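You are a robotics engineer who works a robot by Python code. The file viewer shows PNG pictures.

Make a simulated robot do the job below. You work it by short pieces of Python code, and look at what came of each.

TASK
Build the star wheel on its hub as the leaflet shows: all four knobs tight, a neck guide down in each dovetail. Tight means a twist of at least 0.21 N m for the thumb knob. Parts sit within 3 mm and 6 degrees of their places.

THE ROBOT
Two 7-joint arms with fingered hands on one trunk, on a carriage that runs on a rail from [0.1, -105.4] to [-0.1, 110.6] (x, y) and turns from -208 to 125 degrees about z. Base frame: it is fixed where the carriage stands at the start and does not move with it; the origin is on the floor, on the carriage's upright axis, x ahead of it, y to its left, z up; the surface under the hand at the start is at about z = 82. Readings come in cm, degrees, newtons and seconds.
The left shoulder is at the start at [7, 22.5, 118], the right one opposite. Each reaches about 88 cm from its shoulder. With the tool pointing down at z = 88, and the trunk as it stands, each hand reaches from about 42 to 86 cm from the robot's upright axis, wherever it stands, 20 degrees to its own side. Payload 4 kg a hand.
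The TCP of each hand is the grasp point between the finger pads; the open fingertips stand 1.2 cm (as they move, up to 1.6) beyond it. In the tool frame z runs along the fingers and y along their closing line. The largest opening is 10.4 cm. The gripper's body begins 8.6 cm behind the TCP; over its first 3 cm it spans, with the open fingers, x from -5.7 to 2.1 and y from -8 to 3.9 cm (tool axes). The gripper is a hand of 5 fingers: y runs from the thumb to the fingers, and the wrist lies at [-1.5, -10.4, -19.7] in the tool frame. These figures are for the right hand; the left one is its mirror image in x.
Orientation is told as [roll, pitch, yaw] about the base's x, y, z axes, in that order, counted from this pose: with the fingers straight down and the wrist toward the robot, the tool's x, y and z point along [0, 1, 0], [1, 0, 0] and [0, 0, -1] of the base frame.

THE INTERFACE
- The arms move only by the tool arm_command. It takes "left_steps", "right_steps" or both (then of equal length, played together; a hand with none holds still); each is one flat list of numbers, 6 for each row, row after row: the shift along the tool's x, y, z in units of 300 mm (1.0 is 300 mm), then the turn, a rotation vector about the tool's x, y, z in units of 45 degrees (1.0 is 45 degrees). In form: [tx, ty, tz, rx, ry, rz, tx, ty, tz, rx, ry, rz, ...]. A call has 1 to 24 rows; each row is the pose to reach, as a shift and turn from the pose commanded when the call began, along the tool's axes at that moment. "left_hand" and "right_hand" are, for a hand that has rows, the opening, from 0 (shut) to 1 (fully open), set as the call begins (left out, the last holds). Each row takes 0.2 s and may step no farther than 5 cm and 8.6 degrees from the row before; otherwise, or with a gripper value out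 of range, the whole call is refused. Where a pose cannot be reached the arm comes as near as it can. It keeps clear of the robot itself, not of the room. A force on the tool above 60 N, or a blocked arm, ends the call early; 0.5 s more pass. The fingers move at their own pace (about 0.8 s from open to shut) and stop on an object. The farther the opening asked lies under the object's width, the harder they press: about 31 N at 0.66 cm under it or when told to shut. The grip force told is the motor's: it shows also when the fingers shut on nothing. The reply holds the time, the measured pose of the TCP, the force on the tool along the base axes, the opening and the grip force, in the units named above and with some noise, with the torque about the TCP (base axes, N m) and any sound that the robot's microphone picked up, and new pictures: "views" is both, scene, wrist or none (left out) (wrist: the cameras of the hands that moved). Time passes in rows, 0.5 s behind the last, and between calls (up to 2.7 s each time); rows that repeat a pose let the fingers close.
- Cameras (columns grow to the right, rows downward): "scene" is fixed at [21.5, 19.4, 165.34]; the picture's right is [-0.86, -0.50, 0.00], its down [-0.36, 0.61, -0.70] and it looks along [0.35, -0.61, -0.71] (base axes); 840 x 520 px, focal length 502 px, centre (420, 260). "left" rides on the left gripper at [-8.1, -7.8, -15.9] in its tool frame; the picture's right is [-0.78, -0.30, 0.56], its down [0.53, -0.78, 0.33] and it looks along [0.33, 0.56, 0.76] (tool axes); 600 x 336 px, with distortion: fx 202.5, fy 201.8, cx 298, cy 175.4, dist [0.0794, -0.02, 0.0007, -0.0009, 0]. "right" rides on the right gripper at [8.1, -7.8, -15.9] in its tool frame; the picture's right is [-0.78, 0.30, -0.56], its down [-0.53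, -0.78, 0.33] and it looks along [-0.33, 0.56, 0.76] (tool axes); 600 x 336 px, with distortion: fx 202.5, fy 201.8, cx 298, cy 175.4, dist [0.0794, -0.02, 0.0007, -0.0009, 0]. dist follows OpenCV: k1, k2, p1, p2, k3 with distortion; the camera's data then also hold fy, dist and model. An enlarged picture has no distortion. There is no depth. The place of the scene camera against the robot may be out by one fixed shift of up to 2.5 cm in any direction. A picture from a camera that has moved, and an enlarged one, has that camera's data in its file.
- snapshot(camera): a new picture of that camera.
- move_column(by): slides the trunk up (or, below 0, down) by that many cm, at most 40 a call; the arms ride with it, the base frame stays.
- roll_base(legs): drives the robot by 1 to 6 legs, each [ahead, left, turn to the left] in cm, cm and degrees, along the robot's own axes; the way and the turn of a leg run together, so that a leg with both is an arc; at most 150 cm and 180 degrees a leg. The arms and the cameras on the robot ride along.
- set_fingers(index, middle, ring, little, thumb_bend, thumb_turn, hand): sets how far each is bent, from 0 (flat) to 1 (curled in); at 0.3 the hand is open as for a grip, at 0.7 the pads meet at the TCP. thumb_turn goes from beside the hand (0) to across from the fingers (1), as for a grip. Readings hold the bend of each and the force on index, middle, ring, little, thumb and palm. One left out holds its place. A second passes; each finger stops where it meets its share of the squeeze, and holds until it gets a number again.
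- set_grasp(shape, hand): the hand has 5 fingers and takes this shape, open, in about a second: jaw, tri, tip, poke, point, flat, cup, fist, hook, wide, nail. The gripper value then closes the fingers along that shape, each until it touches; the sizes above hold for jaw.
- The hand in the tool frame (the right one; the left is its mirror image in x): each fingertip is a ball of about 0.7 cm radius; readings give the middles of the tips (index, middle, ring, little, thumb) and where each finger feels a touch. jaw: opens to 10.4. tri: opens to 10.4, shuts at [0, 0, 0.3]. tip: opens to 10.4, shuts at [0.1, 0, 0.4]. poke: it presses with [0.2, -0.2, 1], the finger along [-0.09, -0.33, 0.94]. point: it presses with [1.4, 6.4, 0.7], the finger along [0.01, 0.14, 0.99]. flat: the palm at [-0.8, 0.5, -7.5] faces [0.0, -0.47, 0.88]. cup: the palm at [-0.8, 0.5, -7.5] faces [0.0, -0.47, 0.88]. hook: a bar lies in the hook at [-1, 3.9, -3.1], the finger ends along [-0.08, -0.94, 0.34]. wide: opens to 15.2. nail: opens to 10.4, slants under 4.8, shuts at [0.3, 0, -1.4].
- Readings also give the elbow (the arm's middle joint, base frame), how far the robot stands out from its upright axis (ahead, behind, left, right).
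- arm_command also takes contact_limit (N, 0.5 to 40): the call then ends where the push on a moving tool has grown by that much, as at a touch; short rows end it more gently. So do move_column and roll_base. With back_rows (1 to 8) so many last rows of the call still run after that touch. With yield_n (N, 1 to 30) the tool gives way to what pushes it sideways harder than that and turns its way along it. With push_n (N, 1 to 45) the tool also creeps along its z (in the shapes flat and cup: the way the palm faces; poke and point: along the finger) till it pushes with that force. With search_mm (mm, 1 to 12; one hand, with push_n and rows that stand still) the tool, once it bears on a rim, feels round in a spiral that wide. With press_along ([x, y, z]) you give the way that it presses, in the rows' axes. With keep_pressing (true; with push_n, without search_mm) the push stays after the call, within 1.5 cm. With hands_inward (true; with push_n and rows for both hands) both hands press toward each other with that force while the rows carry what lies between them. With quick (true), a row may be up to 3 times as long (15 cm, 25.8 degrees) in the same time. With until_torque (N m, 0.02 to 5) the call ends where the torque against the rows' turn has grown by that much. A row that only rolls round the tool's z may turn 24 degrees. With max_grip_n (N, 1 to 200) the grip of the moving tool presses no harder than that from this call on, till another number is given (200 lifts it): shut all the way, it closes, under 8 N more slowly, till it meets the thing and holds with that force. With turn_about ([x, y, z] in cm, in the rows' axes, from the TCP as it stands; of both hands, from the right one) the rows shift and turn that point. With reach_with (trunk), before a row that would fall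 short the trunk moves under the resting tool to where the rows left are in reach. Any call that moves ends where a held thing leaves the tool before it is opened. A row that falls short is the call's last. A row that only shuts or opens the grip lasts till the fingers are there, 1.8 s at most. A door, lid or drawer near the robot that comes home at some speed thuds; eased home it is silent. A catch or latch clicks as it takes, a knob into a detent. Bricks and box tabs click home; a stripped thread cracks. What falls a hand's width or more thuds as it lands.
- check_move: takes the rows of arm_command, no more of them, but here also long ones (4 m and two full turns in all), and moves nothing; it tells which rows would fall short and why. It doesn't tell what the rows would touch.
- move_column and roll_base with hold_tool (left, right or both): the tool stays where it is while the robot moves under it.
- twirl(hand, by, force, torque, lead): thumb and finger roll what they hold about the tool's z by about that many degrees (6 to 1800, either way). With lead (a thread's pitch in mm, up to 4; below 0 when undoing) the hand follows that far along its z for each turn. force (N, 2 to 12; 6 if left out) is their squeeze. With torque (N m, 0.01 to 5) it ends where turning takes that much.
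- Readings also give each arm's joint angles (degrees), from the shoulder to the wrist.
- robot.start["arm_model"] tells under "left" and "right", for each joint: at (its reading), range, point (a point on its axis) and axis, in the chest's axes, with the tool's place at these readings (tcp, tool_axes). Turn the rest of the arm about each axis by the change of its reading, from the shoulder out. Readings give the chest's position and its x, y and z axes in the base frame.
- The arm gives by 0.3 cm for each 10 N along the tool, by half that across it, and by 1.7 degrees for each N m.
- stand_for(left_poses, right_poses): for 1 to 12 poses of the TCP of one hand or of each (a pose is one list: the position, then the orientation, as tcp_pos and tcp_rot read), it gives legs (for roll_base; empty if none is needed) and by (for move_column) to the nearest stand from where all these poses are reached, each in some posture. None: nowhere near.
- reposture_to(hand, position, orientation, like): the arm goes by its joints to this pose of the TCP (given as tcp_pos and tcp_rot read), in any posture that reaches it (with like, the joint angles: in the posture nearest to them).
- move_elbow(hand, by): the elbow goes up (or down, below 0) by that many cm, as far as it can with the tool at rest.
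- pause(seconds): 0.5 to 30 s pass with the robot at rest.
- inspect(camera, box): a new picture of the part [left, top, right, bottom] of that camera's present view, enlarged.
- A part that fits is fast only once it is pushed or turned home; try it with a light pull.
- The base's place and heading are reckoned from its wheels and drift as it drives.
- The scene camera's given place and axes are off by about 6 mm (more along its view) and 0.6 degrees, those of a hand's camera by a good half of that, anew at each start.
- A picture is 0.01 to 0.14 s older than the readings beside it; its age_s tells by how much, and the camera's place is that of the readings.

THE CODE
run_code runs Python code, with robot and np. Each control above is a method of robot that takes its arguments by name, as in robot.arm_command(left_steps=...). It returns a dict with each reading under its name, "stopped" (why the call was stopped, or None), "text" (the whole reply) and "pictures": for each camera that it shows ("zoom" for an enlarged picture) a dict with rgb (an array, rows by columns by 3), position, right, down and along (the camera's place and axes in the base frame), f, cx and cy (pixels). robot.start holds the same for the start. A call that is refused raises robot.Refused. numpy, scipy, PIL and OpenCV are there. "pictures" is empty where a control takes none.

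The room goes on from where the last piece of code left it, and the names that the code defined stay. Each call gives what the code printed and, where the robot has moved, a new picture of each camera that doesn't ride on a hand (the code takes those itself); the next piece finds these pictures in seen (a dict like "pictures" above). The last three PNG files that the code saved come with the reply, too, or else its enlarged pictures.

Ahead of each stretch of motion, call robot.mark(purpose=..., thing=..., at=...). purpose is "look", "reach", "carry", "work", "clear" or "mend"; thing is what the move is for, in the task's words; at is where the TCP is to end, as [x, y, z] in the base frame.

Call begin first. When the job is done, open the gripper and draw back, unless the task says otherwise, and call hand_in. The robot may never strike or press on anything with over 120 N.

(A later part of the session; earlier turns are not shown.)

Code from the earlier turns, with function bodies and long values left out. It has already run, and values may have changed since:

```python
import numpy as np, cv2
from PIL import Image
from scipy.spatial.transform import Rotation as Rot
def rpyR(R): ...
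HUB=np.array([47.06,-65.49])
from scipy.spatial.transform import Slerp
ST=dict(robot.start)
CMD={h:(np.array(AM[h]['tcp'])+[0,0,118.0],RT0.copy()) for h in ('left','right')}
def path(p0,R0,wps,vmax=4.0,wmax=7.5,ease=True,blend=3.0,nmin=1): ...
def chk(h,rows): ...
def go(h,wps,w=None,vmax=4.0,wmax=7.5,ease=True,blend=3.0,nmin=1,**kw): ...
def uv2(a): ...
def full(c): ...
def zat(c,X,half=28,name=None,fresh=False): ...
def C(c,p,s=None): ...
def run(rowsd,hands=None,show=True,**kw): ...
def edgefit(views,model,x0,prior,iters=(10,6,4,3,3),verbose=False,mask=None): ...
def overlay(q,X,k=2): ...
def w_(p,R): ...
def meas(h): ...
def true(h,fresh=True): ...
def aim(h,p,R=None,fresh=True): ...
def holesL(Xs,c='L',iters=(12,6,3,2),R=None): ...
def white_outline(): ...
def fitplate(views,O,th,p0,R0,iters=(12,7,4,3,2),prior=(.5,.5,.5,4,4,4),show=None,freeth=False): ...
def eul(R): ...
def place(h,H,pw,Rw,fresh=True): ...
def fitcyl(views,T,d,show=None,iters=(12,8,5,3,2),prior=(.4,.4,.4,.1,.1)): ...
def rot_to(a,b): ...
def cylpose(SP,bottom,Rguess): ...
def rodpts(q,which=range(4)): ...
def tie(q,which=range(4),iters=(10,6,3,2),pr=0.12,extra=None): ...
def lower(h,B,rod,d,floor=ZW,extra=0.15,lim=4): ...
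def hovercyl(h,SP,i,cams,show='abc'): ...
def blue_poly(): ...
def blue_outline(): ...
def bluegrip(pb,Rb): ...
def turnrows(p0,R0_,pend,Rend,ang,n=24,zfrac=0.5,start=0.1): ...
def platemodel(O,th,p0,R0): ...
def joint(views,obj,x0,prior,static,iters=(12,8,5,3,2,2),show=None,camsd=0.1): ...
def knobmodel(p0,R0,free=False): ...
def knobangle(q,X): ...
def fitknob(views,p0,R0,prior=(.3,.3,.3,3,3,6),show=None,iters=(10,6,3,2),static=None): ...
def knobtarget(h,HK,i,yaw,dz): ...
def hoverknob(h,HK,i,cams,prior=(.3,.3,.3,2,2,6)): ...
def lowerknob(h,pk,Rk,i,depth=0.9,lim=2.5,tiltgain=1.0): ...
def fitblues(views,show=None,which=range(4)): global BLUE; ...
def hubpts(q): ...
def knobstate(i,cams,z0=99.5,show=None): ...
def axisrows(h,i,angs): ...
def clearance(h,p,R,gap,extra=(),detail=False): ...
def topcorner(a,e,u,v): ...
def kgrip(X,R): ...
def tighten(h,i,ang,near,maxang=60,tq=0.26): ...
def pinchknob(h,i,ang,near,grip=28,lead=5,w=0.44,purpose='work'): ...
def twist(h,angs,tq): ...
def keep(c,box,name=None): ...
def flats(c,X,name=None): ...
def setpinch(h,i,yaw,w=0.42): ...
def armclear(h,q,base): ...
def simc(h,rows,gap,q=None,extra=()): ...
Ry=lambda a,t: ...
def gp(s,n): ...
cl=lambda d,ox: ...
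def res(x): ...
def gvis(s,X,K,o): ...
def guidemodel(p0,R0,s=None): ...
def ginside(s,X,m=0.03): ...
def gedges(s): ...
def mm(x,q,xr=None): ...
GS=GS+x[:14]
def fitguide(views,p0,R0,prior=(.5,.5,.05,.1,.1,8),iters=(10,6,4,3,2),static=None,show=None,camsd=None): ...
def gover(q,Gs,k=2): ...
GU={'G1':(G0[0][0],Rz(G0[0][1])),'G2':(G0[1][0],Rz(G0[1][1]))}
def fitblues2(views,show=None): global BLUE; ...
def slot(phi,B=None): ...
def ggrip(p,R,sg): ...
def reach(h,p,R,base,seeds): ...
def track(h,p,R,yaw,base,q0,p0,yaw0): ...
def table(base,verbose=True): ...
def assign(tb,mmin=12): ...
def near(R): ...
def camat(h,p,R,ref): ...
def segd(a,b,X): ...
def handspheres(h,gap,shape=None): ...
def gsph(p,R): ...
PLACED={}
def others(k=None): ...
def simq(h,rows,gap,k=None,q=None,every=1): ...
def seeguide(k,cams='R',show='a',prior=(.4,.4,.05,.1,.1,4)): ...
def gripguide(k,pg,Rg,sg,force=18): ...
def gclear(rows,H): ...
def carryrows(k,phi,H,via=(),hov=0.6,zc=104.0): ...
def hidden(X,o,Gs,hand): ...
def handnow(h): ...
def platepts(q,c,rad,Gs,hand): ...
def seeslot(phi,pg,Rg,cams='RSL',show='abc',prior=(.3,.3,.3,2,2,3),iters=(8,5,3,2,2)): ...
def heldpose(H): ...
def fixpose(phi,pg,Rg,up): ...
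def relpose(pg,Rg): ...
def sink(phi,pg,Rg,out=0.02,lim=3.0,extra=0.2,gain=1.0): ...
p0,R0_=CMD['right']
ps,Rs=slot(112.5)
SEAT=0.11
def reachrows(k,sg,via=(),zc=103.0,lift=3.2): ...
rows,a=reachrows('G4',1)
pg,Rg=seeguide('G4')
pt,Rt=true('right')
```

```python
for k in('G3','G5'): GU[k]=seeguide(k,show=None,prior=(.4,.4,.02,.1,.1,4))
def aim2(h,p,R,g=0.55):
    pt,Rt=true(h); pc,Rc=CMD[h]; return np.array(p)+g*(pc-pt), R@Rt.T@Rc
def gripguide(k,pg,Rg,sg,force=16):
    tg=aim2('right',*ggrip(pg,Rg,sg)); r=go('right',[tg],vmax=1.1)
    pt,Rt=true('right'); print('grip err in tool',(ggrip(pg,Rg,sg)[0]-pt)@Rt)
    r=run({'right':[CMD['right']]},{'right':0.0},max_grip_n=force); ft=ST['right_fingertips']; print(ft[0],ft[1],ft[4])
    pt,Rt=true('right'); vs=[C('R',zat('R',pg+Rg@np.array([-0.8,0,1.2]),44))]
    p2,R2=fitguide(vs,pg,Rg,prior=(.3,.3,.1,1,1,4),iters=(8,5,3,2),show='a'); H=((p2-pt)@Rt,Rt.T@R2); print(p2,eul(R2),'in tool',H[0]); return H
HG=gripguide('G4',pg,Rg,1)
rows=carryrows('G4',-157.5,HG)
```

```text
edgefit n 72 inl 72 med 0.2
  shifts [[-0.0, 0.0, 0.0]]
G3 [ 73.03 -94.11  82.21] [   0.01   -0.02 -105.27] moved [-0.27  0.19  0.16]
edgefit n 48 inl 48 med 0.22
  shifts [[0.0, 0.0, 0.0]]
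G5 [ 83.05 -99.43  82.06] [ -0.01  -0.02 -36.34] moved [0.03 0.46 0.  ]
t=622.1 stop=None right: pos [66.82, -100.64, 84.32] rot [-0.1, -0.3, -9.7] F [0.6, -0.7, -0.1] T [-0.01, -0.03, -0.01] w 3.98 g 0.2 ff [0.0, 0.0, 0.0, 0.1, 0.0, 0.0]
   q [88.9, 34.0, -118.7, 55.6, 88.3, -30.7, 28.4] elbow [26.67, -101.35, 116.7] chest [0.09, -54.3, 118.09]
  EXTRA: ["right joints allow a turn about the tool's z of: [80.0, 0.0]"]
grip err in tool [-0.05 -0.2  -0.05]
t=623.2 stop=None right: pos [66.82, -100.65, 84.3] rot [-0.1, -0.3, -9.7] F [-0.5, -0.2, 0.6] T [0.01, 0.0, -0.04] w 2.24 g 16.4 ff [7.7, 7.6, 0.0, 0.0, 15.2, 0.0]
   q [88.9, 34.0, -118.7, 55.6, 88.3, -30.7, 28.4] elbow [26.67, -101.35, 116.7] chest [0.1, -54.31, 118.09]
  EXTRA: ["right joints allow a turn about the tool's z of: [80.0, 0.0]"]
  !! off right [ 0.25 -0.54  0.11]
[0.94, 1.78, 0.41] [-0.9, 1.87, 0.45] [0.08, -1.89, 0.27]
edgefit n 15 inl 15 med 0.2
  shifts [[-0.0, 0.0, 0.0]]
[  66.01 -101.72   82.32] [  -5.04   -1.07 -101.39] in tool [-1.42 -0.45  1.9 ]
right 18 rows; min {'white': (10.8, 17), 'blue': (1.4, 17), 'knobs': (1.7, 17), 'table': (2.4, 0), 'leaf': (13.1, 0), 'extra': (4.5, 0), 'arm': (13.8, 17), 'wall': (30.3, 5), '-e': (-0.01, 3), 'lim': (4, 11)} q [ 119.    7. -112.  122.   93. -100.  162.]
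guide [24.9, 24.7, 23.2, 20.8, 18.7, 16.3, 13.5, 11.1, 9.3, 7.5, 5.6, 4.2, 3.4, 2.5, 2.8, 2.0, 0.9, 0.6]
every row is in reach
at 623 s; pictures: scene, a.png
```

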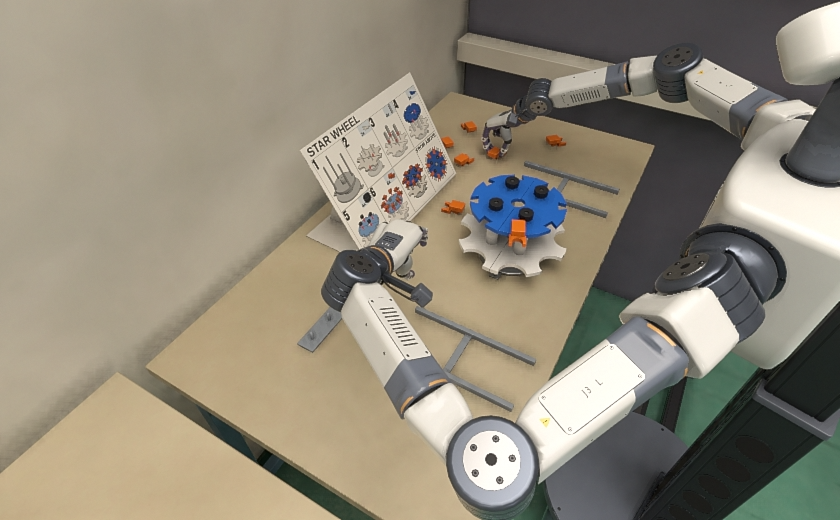

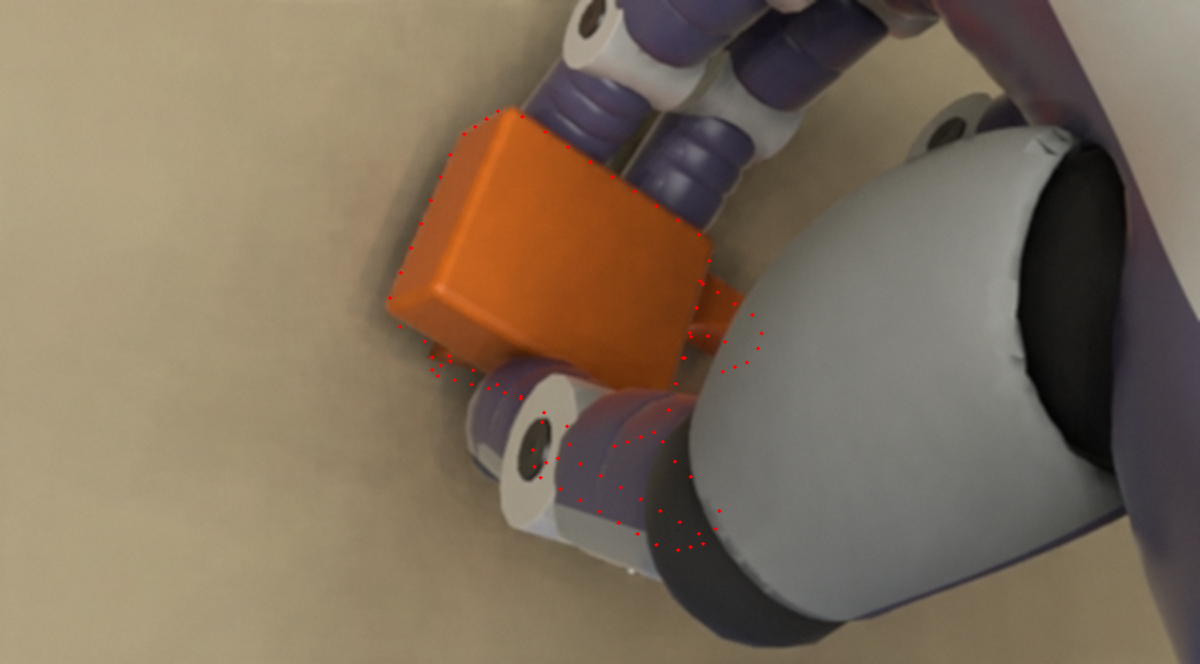

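```python
def seeheld(pg,Rg,show='ab',prior=(.3,.3,.04,.5,.5,4)):
    c0=pg+Rg@np.array([-0.8,0,1.2]); vs=[C('R',zat('R',c0,44)),C('S',zat('S',c0,43))]; full('R'); hand=handnow('right'); hand[:,3]*=0.85
    gm,pose=guidemodel(np.array(pg,float),Rg); idx={id(q):i for i,q in enumerate(vs)}; vis={}
    def m(x,q,xr=None):
        i=idx[id(q)]; xr=x if xr is None else xr; X,T=gm(x[:6],q,xr[:6]); key=(i,)+tuple(xr[:6])
        if key not in vis: vis[key]=~hidden(gm(xr[:6],q)[0],np.array(q['position']),[],hand)
        return X[vis[key]]+(x[6:9] if i else 0),T[vis[key]]
    x=edgefit(vs,m,np.zeros(9),np.r_[prior,.2,.2,.2],iters=(8,5,3,2),verbose=True)
    for q,nm in zip(vs,show or ''): Image.fromarray(overlay(q,m(x,q)[0],2) if q['rgb'].shape[1]<700 else overlay(q,m(x,q)[0],2)[320:720,590:1090]).save(nm+'.png')
    p2,R2=pose(x[:6]); H=relpose(p2,R2); print(p2,eul(R2),'in tool',H[0],'scene shift',x[6:]); return H
HG=seeheld(pg,Rg)
def carryrows(k,phi,H,via=(),hov=0.6,zc=104.0,off=(0,0,0)):
    ps,Rs=slot(phi); Rt=Rs@H[1].T; tg=(ps+[0,0,GS[2]+hov]-Rt@H[0]+off,Rt); p0,R0_=CMD['right']; o=uv2(phi)
    sl=Slerp([0,1],Rot.from_matrix([R0_,tg[1]])); f=lambda s:sl(s).as_matrix()
    d=tg[0]-p0; d[2]=0; L=np.linalg.norm(d); d/=L; rad=np.linalg.norm(p0[:2]-HUB); go_=np.clip(rad-19,0,L*0.7)
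    wps=[(p0+[0,0,6],R0_),(np.r_[(p0+d*go_)[:2],zc],f(0.35))]+[(np.array(v,float),f(s)) for v,s in via]+[(np.r_[(tg[0]+o*0.8)[:2],tg[0][2]+2.8],tg[1]),tg]
    rows=path(p0,R0_,wps,vmax=3.8,wmax=7.5,blend=2.5)
    rows=rows[:-1]+[((rows[-2][0]+3*rows[-1][0])/4,tg[1]),rows[-1]]
    simq('right',rows,2.4,k); print('guide',gclear(rows,H)); print(chk('right',rows).split('\n')[0]); return rows
rows=carryrows('G4',-157.5,HG)
```

```text
edgefit n 59 inl 57 med 0.19
[  66.16 -101.72   82.24] [   0.05    0.13 -100.95] in tool [-1.4  -0.29  1.99] scene shift [ 0.16 -0.07  0.12]
right 18 rows; min {'white': (10.9, 17), 'blue': (1.5, 17), 'knobs': (1.6, 17), 'table': (2.4, 0), 'leaf': (13.1, 0), 'extra': (4.4, 0), 'arm': (14.5, 17), 'wall': (30.3, 6), '-e': (-0.01, 3), 'lim': (4, 12)} q [ 117.   11. -110.  122.   93.  -99.  158.]
guide [24.9, 24.7, 23.2, 20.8, 18.7, 16.4, 13.6, 11.2, 9.4, 7.6, 5.7, 4.3, 3.6, 2.5, 2.8, 2.0, 1.0, 0.6]
every row is in reach
at 623 s; pictures: scene, a.png, b.png
```

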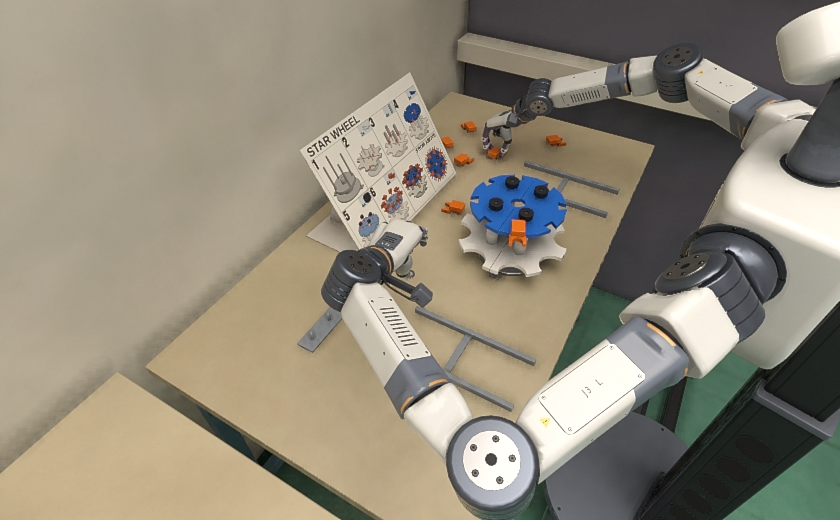

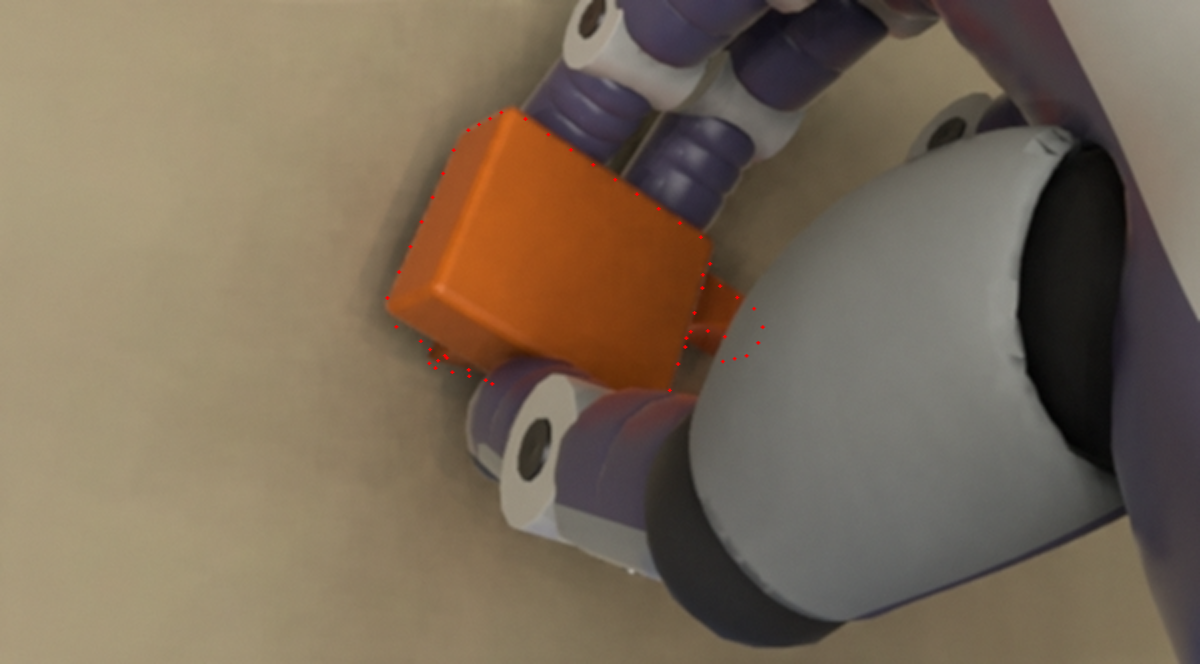

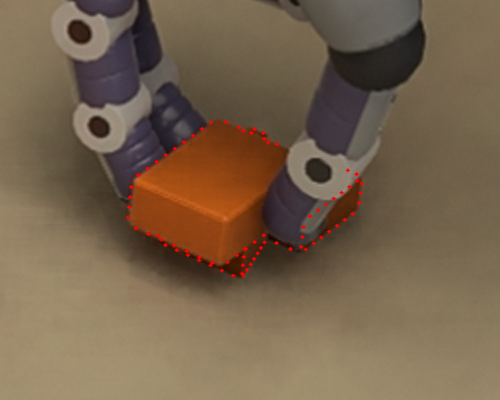

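```python
robot.mark(purpose='carry',thing='neck guide into its dovetail',at=list(map(float,ggrip(*slot(-157.5),1)[0])))
r=run({'right':rows})
pg,Rg=seeslot(-157.5,*heldpose(HG))
```

```text
t=627.3 stop=None right: pos [38.27, -69.62, 100.08] rot [0.1, -0.8, -66.7] F [0.0, 0.3, -0.3] T [-0.02, 0.01, 0.03] w 2.02 g 15.5 ff [8.0, 7.2, 0.0, 0.0, 15.3, 0.0]
   q [120.1, 10.8, -113.3, 122.6, 93.3, -96.1, 158.2] elbow [29.9, -88.68, 134.4] chest [0.01, -54.14, 118.23]
  EXTRA: ["right joints allow a turn about the tool's z of: [60.0, -120.0]"]
edgefit n 323 inl 318 med 0.24
  shifts [[-0.05, 0.0, -0.03], [-0.03, -0.0, 0.01], [-0.02, 0.03, -0.01]]
slot -157.5 key off (out, side, up over seat) [0.26 0.55 1.46] turn [-0.08 -1.29  0.47]
at 627 s; pictures: scene, a.png, b.png, c.png
```

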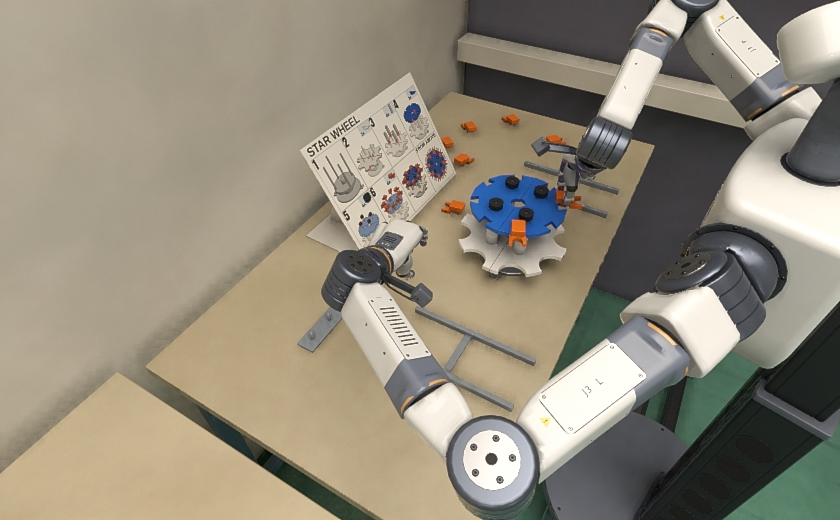

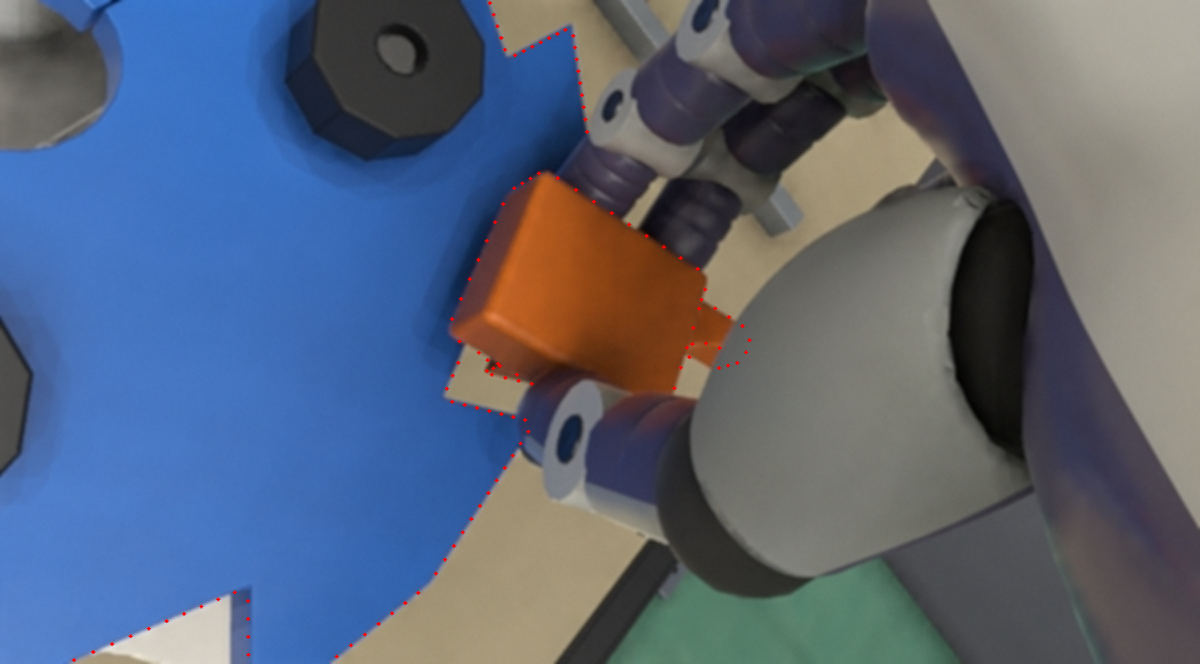

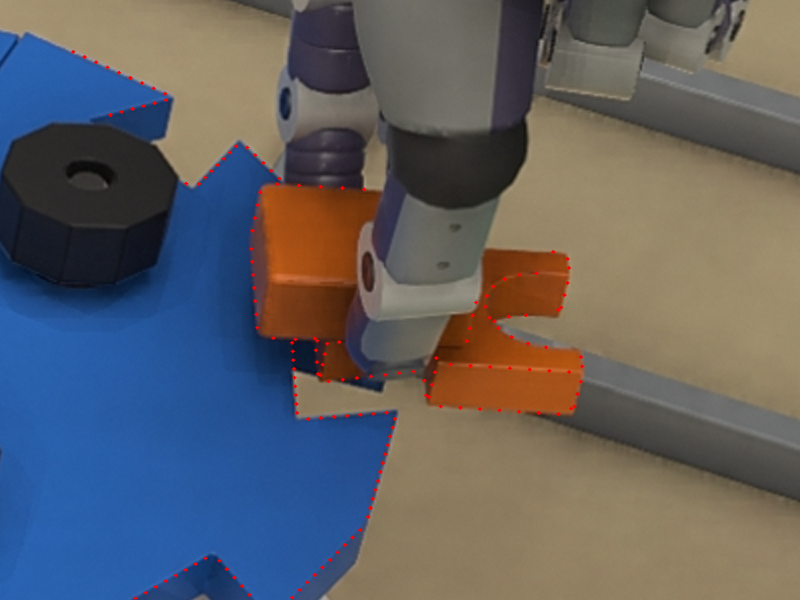

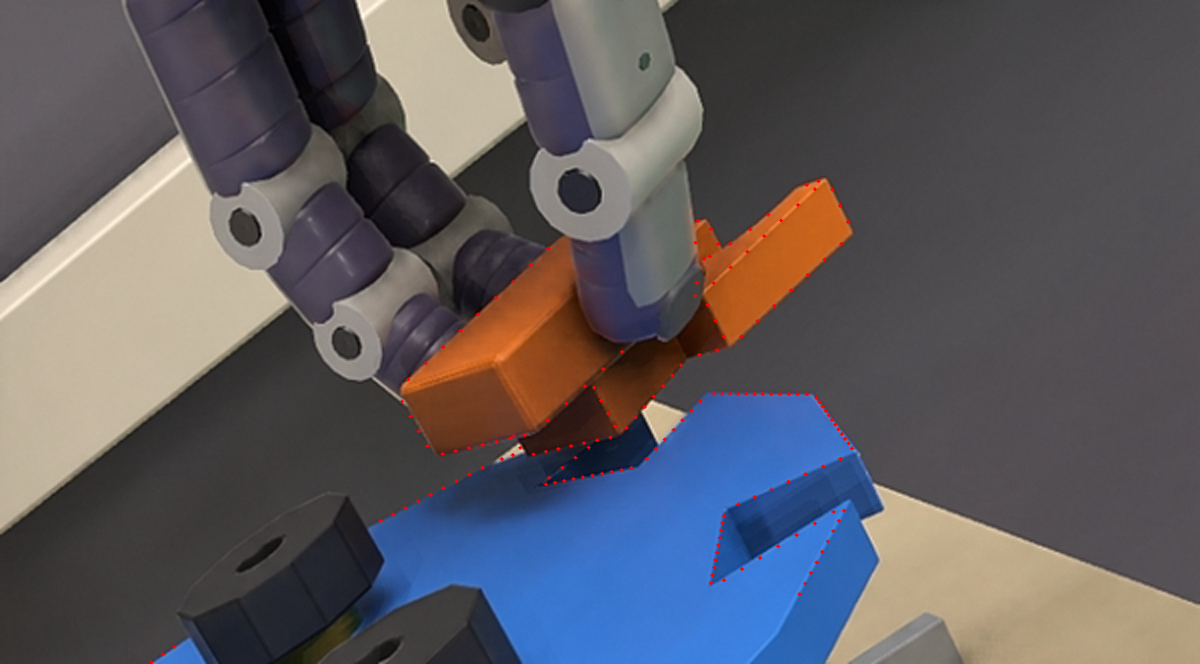

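```python
print('meas-CMD',meas('right')[0]-CMD['right'][0],eul(meas('right')[1]@CMD['right'][1].T))
phi=-157.5
tg=fixpose(phi,pg,Rg,1.28); r=go('right',[tg],vmax=0.35,wmax=1.5,ease=False,nmin=2)
ps,Rs=slot(phi); pg,Rg=seeslot(phi,ps+[0,0,1.28],Rs)
```

```text
meas-CMD [-0.01 -0.46 -0.1 ] [-0.23 -0.33  0.28]
t=627.9 stop=None right: pos [38.28, -69.08, 99.91] rot [1.4, -0.6, -67.5] F [-0.1, -0.8, -0.1] T [0.0, -0.02, -0.01] w 2.01 g 16.4 ff [7.9, 7.3, 0.1, 0.0, 15.3, 0.0]
   q [119.9, 10.1, -113.1, 122.6, 93.1, -95.8, 160.3] elbow [30.32, -88.46, 134.33] chest [0.02, -54.11, 118.23]
  EXTRA: ["right joints allow a turn about the tool's z of: [60.0, -120.0]"]
edgefit n 319 inl 312 med 0.27
  shifts [[-0.0, -0.1, -0.09], [-0.05, -0.01, 0.01], [-0.02, 0.03, -0.01]]
slot -157.5 key off (out, side, up over seat) [-0.02  0.02  1.32] turn [-0.15  0.03 -0.44]
at 628 s; pictures: scene, a.png, b.png, c.png
```

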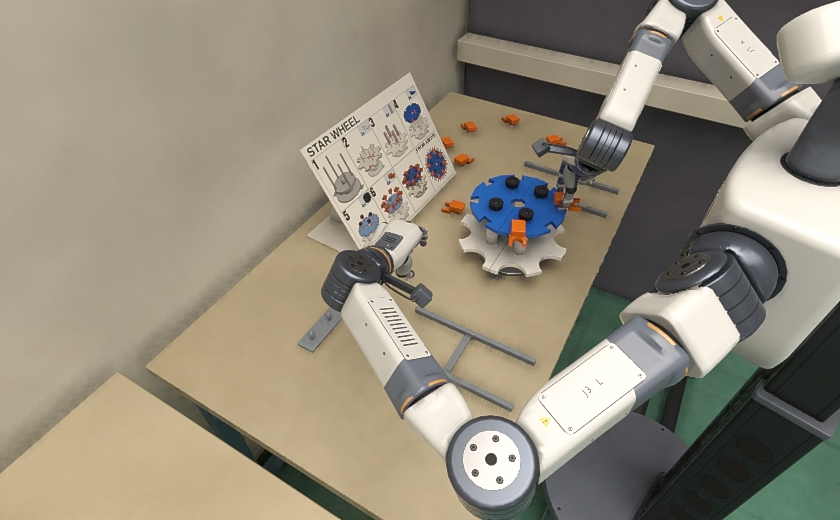

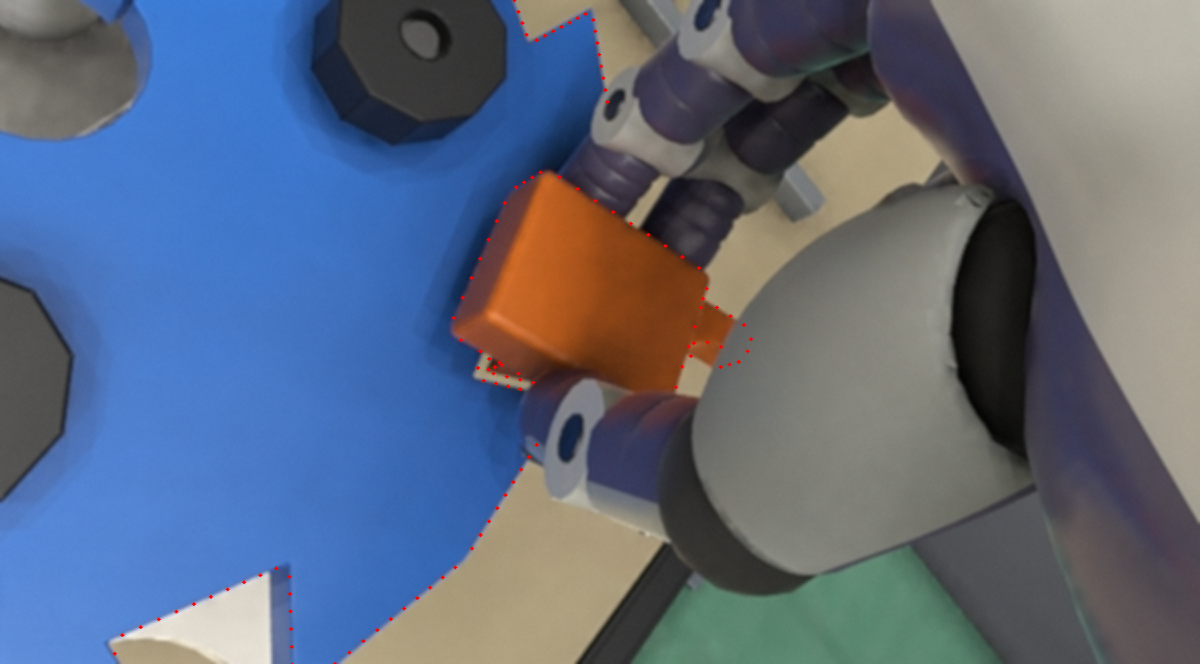

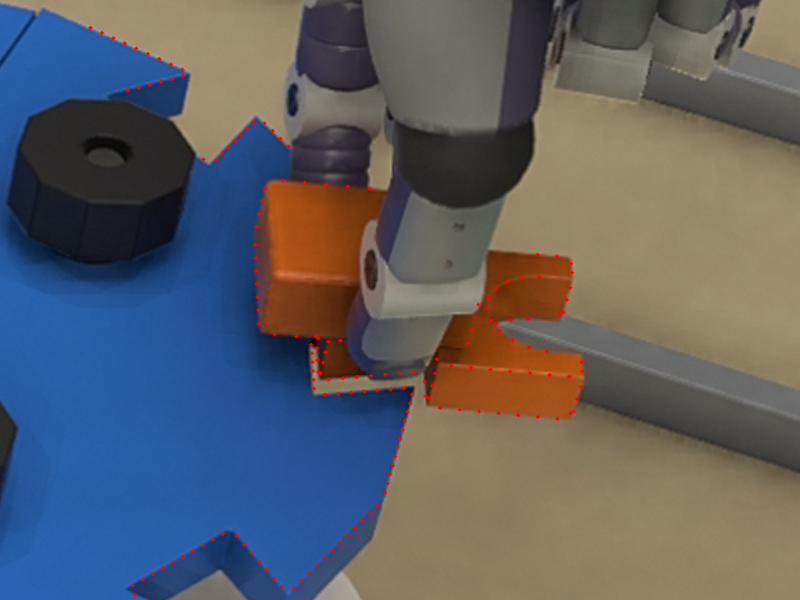

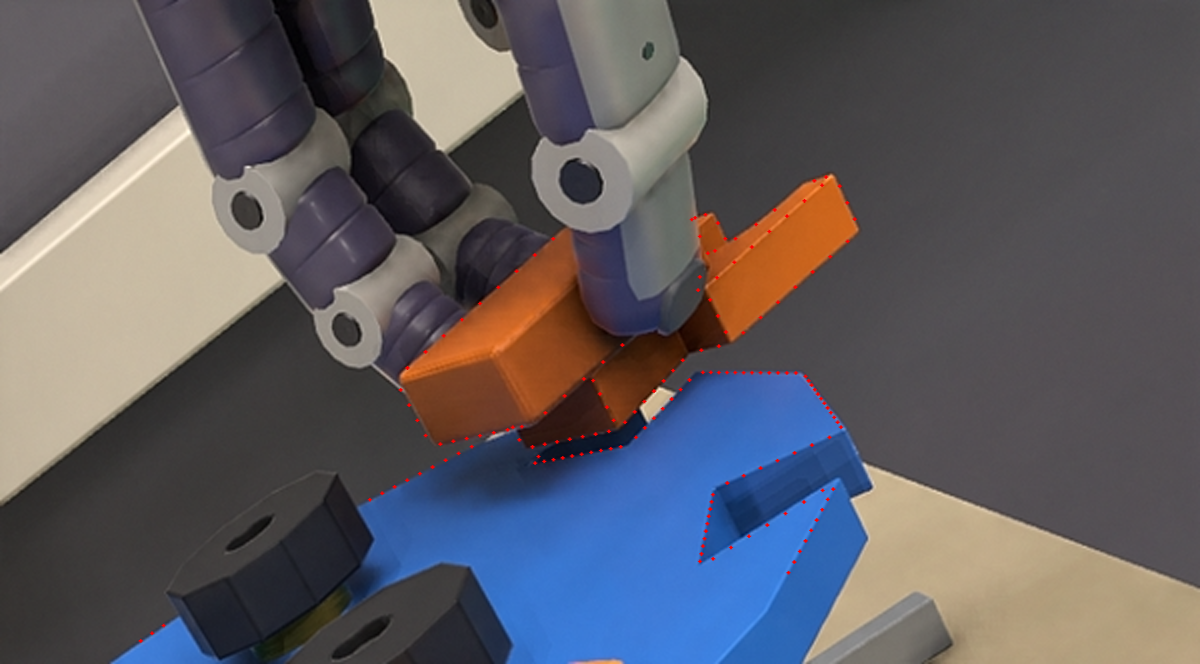

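```python
def sink(phi,pg,Rg,out=0.03,lim=3.0,end=0.1,gain=1.0):
    ps,Rs=slot(phi); key=np.array([-1.5,0,0]); up=(pg+Rg@key-ps-Rs@key)[2]; u1=min(up,1.3)
    p1,R1=fixpose(phi,pg,Rg,u1); p1=p1+uv2(phi)*out; p0=CMD['right'][0]; p1[:2]=p0[:2]+gain*(p1[:2]-p0[:2])
    rows=[(p1,R1)]+[(p1-[0,0,d],R1) for d in np.r_[0.06,0.17,np.linspace(0.32,u1-end,6)]]
    return run({'right':rows},contact_limit=lim)
HG=relpose(pg,Rg)
r=sink(phi,pg,Rg)
pg,Rg=seeslot(phi,*heldpose(HG),show='bc'.join(['a','']) if False else 'abc')
```

```text
t=630.1 stop=None right: pos [38.13, -69.18, 98.67] rot [1.3, -0.5, -66.8] F [-0.8, -1.4, 0.3] T [-0.02, -0.02, -0.02] w 1.97 g 15.8 ff [7.6, 6.3, 0.0, 0.1, 13.2, 0.0]
   q [118.6, 9.5, -114.1, 123.0, 91.5, -95.2, 161.2] elbow [30.75, -88.06, 133.93] chest [0.02, -54.16, 118.23]
  EXTRA: ["right joints allow a turn about the tool's z of: [50.0, -120.0]"]
  !! off right [-0.09 -0.6  -0.11]
edgefit n 236 inl 230 med 0.26
  shifts [[-0.05, -0.02, -0.13], [-0.05, -0.0, 0.01], [-0.02, 0.03, -0.03]]
slot -157.5 key off (out, side, up over seat) [-0.   -0.01  0.18] turn [-2.36  2.65  0.71]
at 630 s; pictures: scene, a.png, b.png, c.png
```

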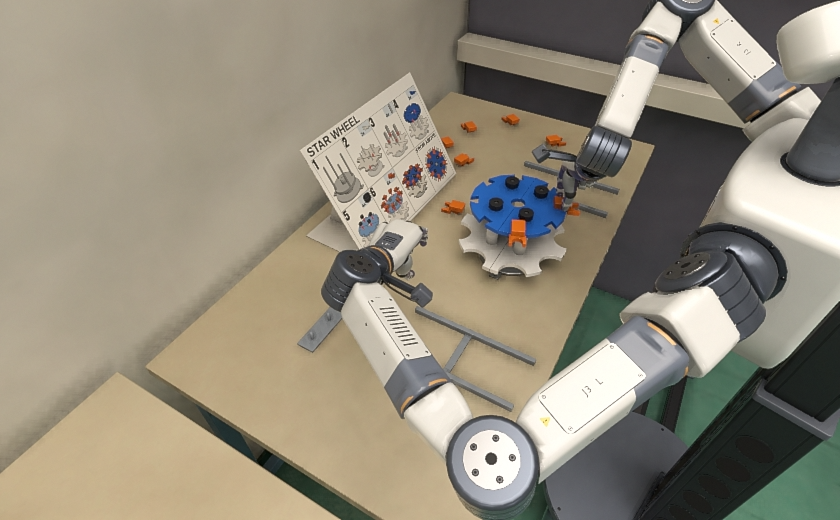

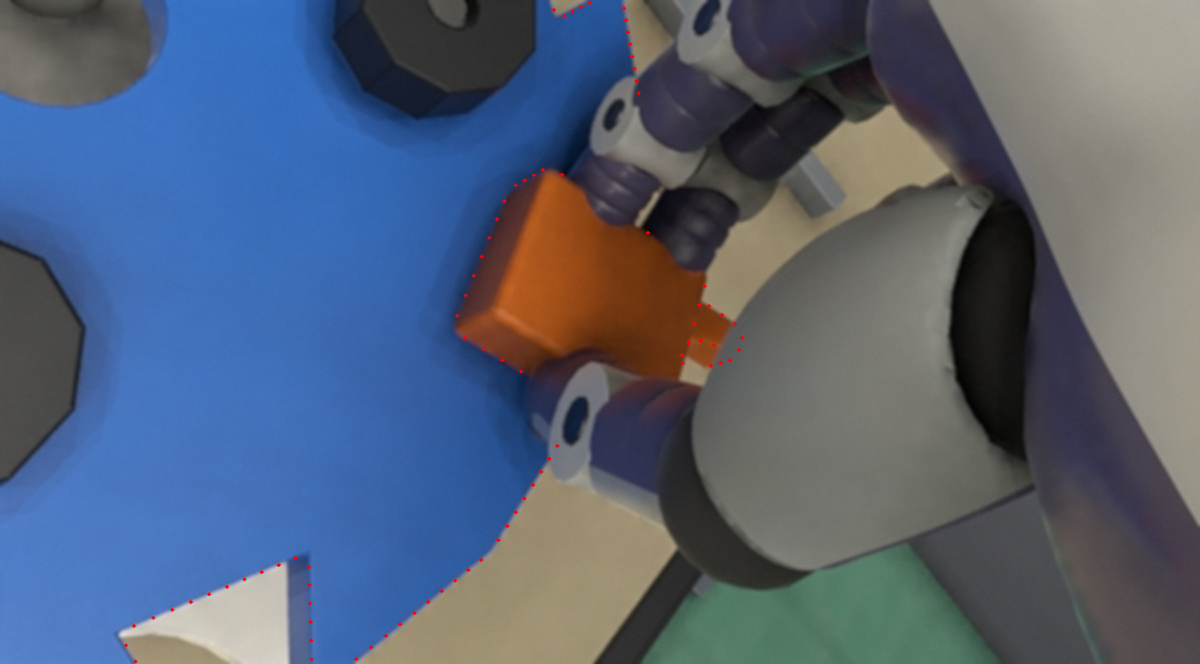

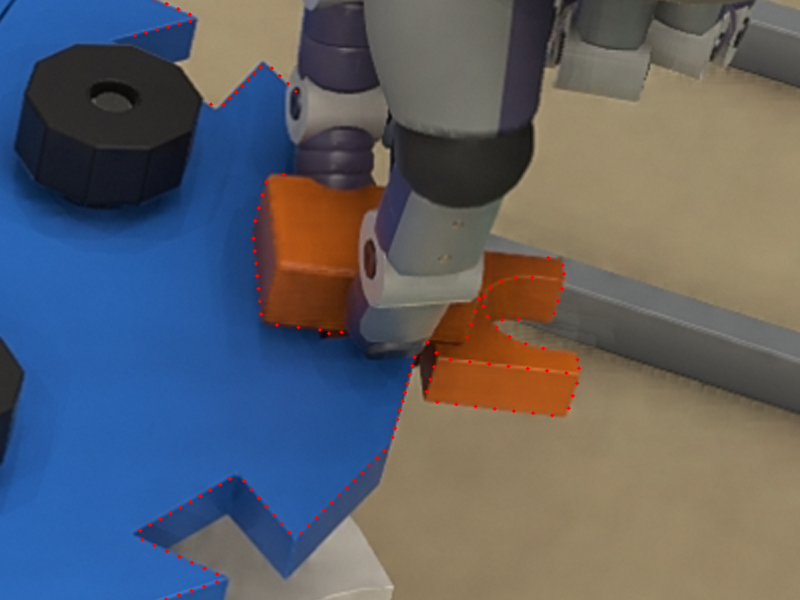

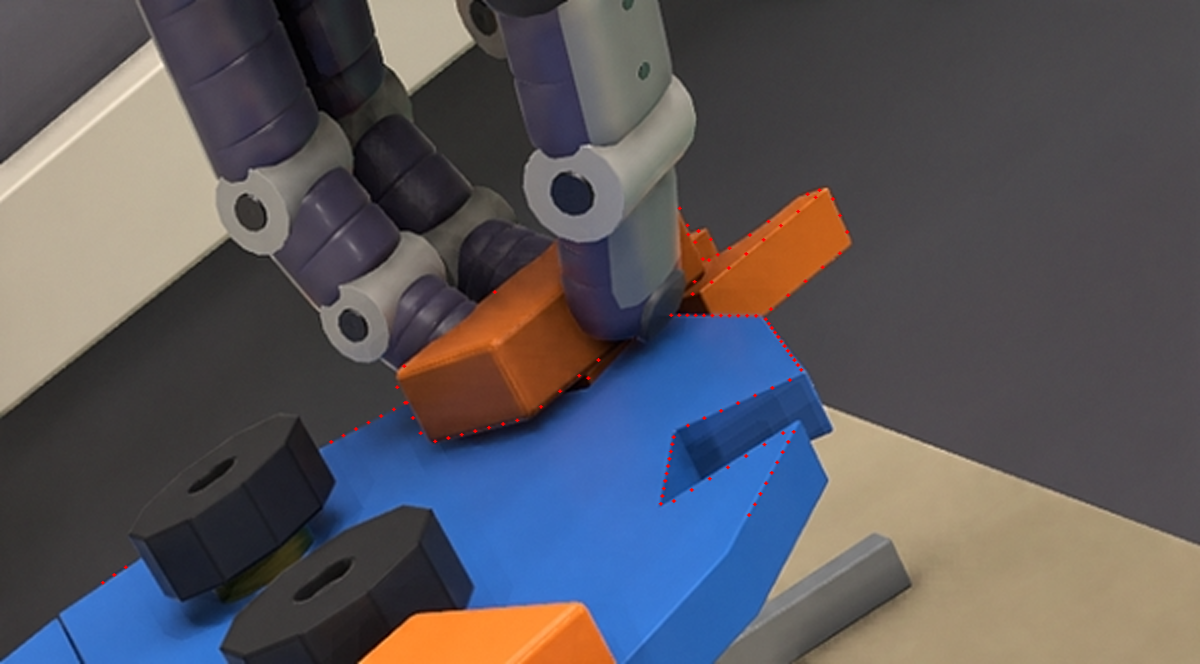

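```python
def letgo(k,phi):
    p0,R0_=CMD['right']; robot.mark(purpose='clear',thing='neck guide: let go',at=list(map(float,p0+[0,0,0.4])))
    r=run({'right':[(p0+[0,0,0.03],R0_),(p0+[0,0,0.12],R0_),(p0+[0,0,0.4],R0_)]},{'right':0.39})
    ps,Rs=slot(phi); out=seeslot(phi,ps+[0,0,SEAT],Rs,show='ab',cams=CAMS if False else 'RSL'); PLACED[k]=phi
    pm,Rm=meas('right'); print('meas-CMD',pm-CMD['right'][0],eul(Rm@CMD['right'][1].T)); CMD['right']=(pm,Rm); return out
letgo('G4',phi)
GU['G3']=(np.r_[73.15,-94.2,82.06],GU['G3'][1])
rows,a=reachrows('G3',1)
print([min(clearance('right',p,R,4.0,others('G3'),detail=True).values()) for p,R in rows])
```

```text
t=632.0 stop=None right: pos [38.28, -69.06, 99.16] rot [1.4, -1.1, -67.0] F [-0.4, -0.5, -0.4] T [0.05, 0.02, 0.01] w 3.96 g 0.1 ff [0.0, 0.1, 0.1, 0.0, 0.1, 0.0]
   q [119.0, 9.5, -113.9, 122.9, 91.7, -95.5, 161.0] elbow [30.85, -88.01, 133.69] chest [-0.0, -54.14, 118.23]
  EXTRA: ["right joints allow a turn about the tool's z of: [50.0, -110.0]"]
edgefit n 249 inl 243 med 0.2
  shifts [[-0.05, -0.07, -0.06], [-0.03, 0.0, 0.01], [-0.02, 0.02, -0.02]]
slot -157.5 key off (out, side, up over seat) [0.05 0.07 0.08] turn [ 0.44 -0.15  1.39]
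meas-CMD [ 0.06 -0.48 -0.02] [-0.25 -0.4   0.02]
right 17 rows; min {'white': (11.4, 0), 'blue': (2.0, 0), 'knobs': (1.6, 0), 'table': (1.1, 16), 'leaf': (4.4, 16), 'extra': (1.4, 0), 'arm': (8.7, 16), 'wall': (34.9, 8), '-e': (-0.01, 6), 'lim': (12, 0)} q [ 71.  15. -66.  34.  50. -50.  25.]
every row is in reach
[1.4, 2.2, 2.1, 2.1, 4.0, 4.3, 5.2, 6.5, 8.4, 10.2, 9.6, 6.8, 4.9, 4.7, 4.8, 3.3]
at 632 s; pictures: scene, a.png, b.png
```

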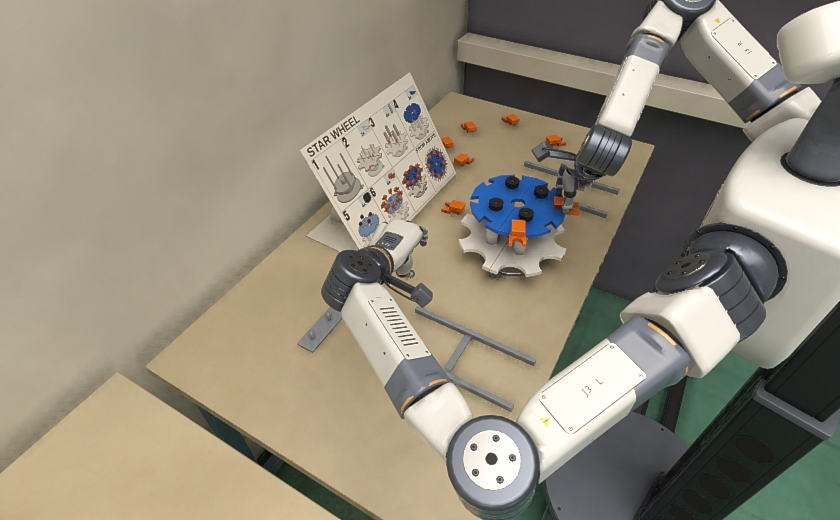

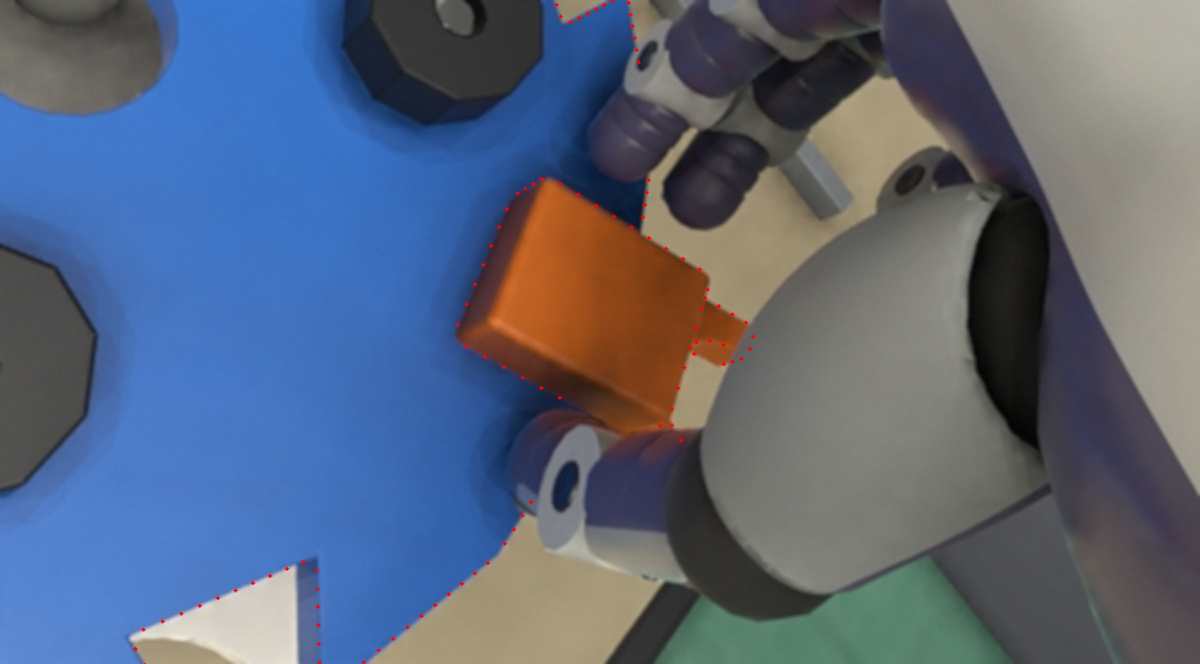

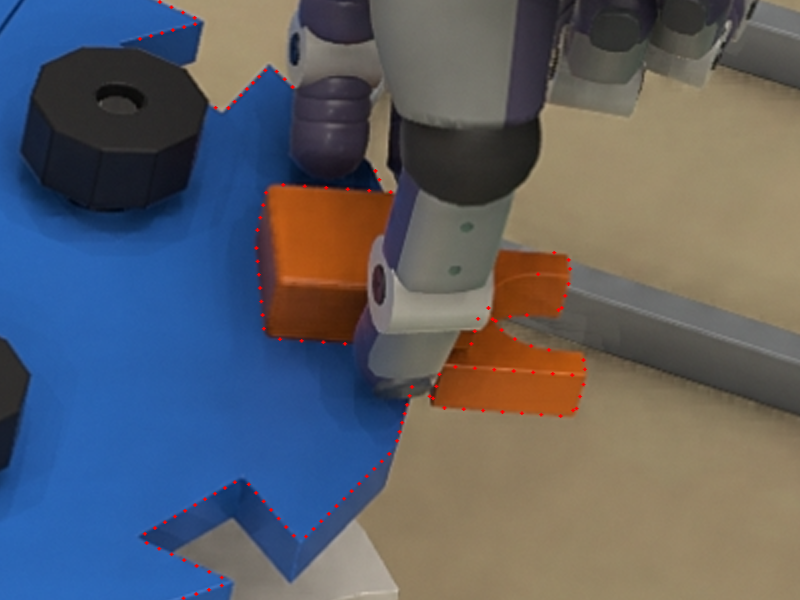

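```python
robot.mark(purpose='reach',thing='third neck guide',at=list(map(float,a)))
r=run({'right':rows})
pg,Rg=seeguide('G3',prior=(.4,.4,.03,.1,.1,4)); pt,Rt=true('right'); print(pt,rpyR(Rt),'err',ggrip(pg,Rg,1)[0]-pt,'meas-CMD',meas('right')[0]-CMD['right'][0])
for k in('G5','G6'): print(seeguide(k,show='b' if k=='G5' else None,prior=(.4,.4,.02,.1,.1,4)))
```

```text
t=635.6 stop=None right: pos [73.66, -92.35, 86.39] rot [0.3, 0.2, -15.4] F [0.2, 0.2, 0.6] T [-0.05, -0.01, 0.0] w 3.96 g 0.0 ff [0.1, 0.1, 0.1, 0.0, 0.1, 0.0]
   q [86.1, 16.7, -113.2, 37.4, 87.4, -39.4, 33.6] elbow [32.45, -92.56, 115.13] chest [0.05, -54.31, 118.06]
  EXTRA: ["right joints allow a turn about the tool's z of: [40.0, -20.0]"]
edgefit n 24 inl 24 med 0.17
  shifts [[0.0, -0.0, -0.0]]
G3 [ 73.25 -94.26  82.06] [   0.01   -0.03 -105.02] moved [ 0.1  -0.06 -0.  ]
[ 73.62 -92.54  86.38] [  0.26   0.15 -15.39] err [ 0.16 -0.15 -2.09] meas-CMD [-0.06  0.3  -0.11]
edgefit n 17 inl 14 med 0.16
  shifts [[0.0, 0.0, 0.0]]
G5 [ 83.06 -99.16  82.06] [ -0.02  -0.02 -33.79] moved [0.01 0.27 0.  ]
(array([ 83.06, -99.16,  82.06]), array([[ 0.83,  0.56, -0.  ],
       [-0.56,  0.83,  0.  ],
       [ 0.  , -0.  ,  1.  ]]))
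edgefit n 7 inl 7 med 0.36
  shifts [[-0.0, -0.0, 0.0]]
G6 [  80.74 -111.36   82.06] [ -0.01  -0.01 -49.36] moved [-0.11 -0.13  0.  ]
(array([  80.74, -111.36,   82.06]), array([[ 0.65,  0.76,  0.  ],
       [-0.76,  0.65,  0.  ],
       [ 0.  , -0.  ,  1.  ]]))
at 636 s; pictures: scene, a.png, b.png
```

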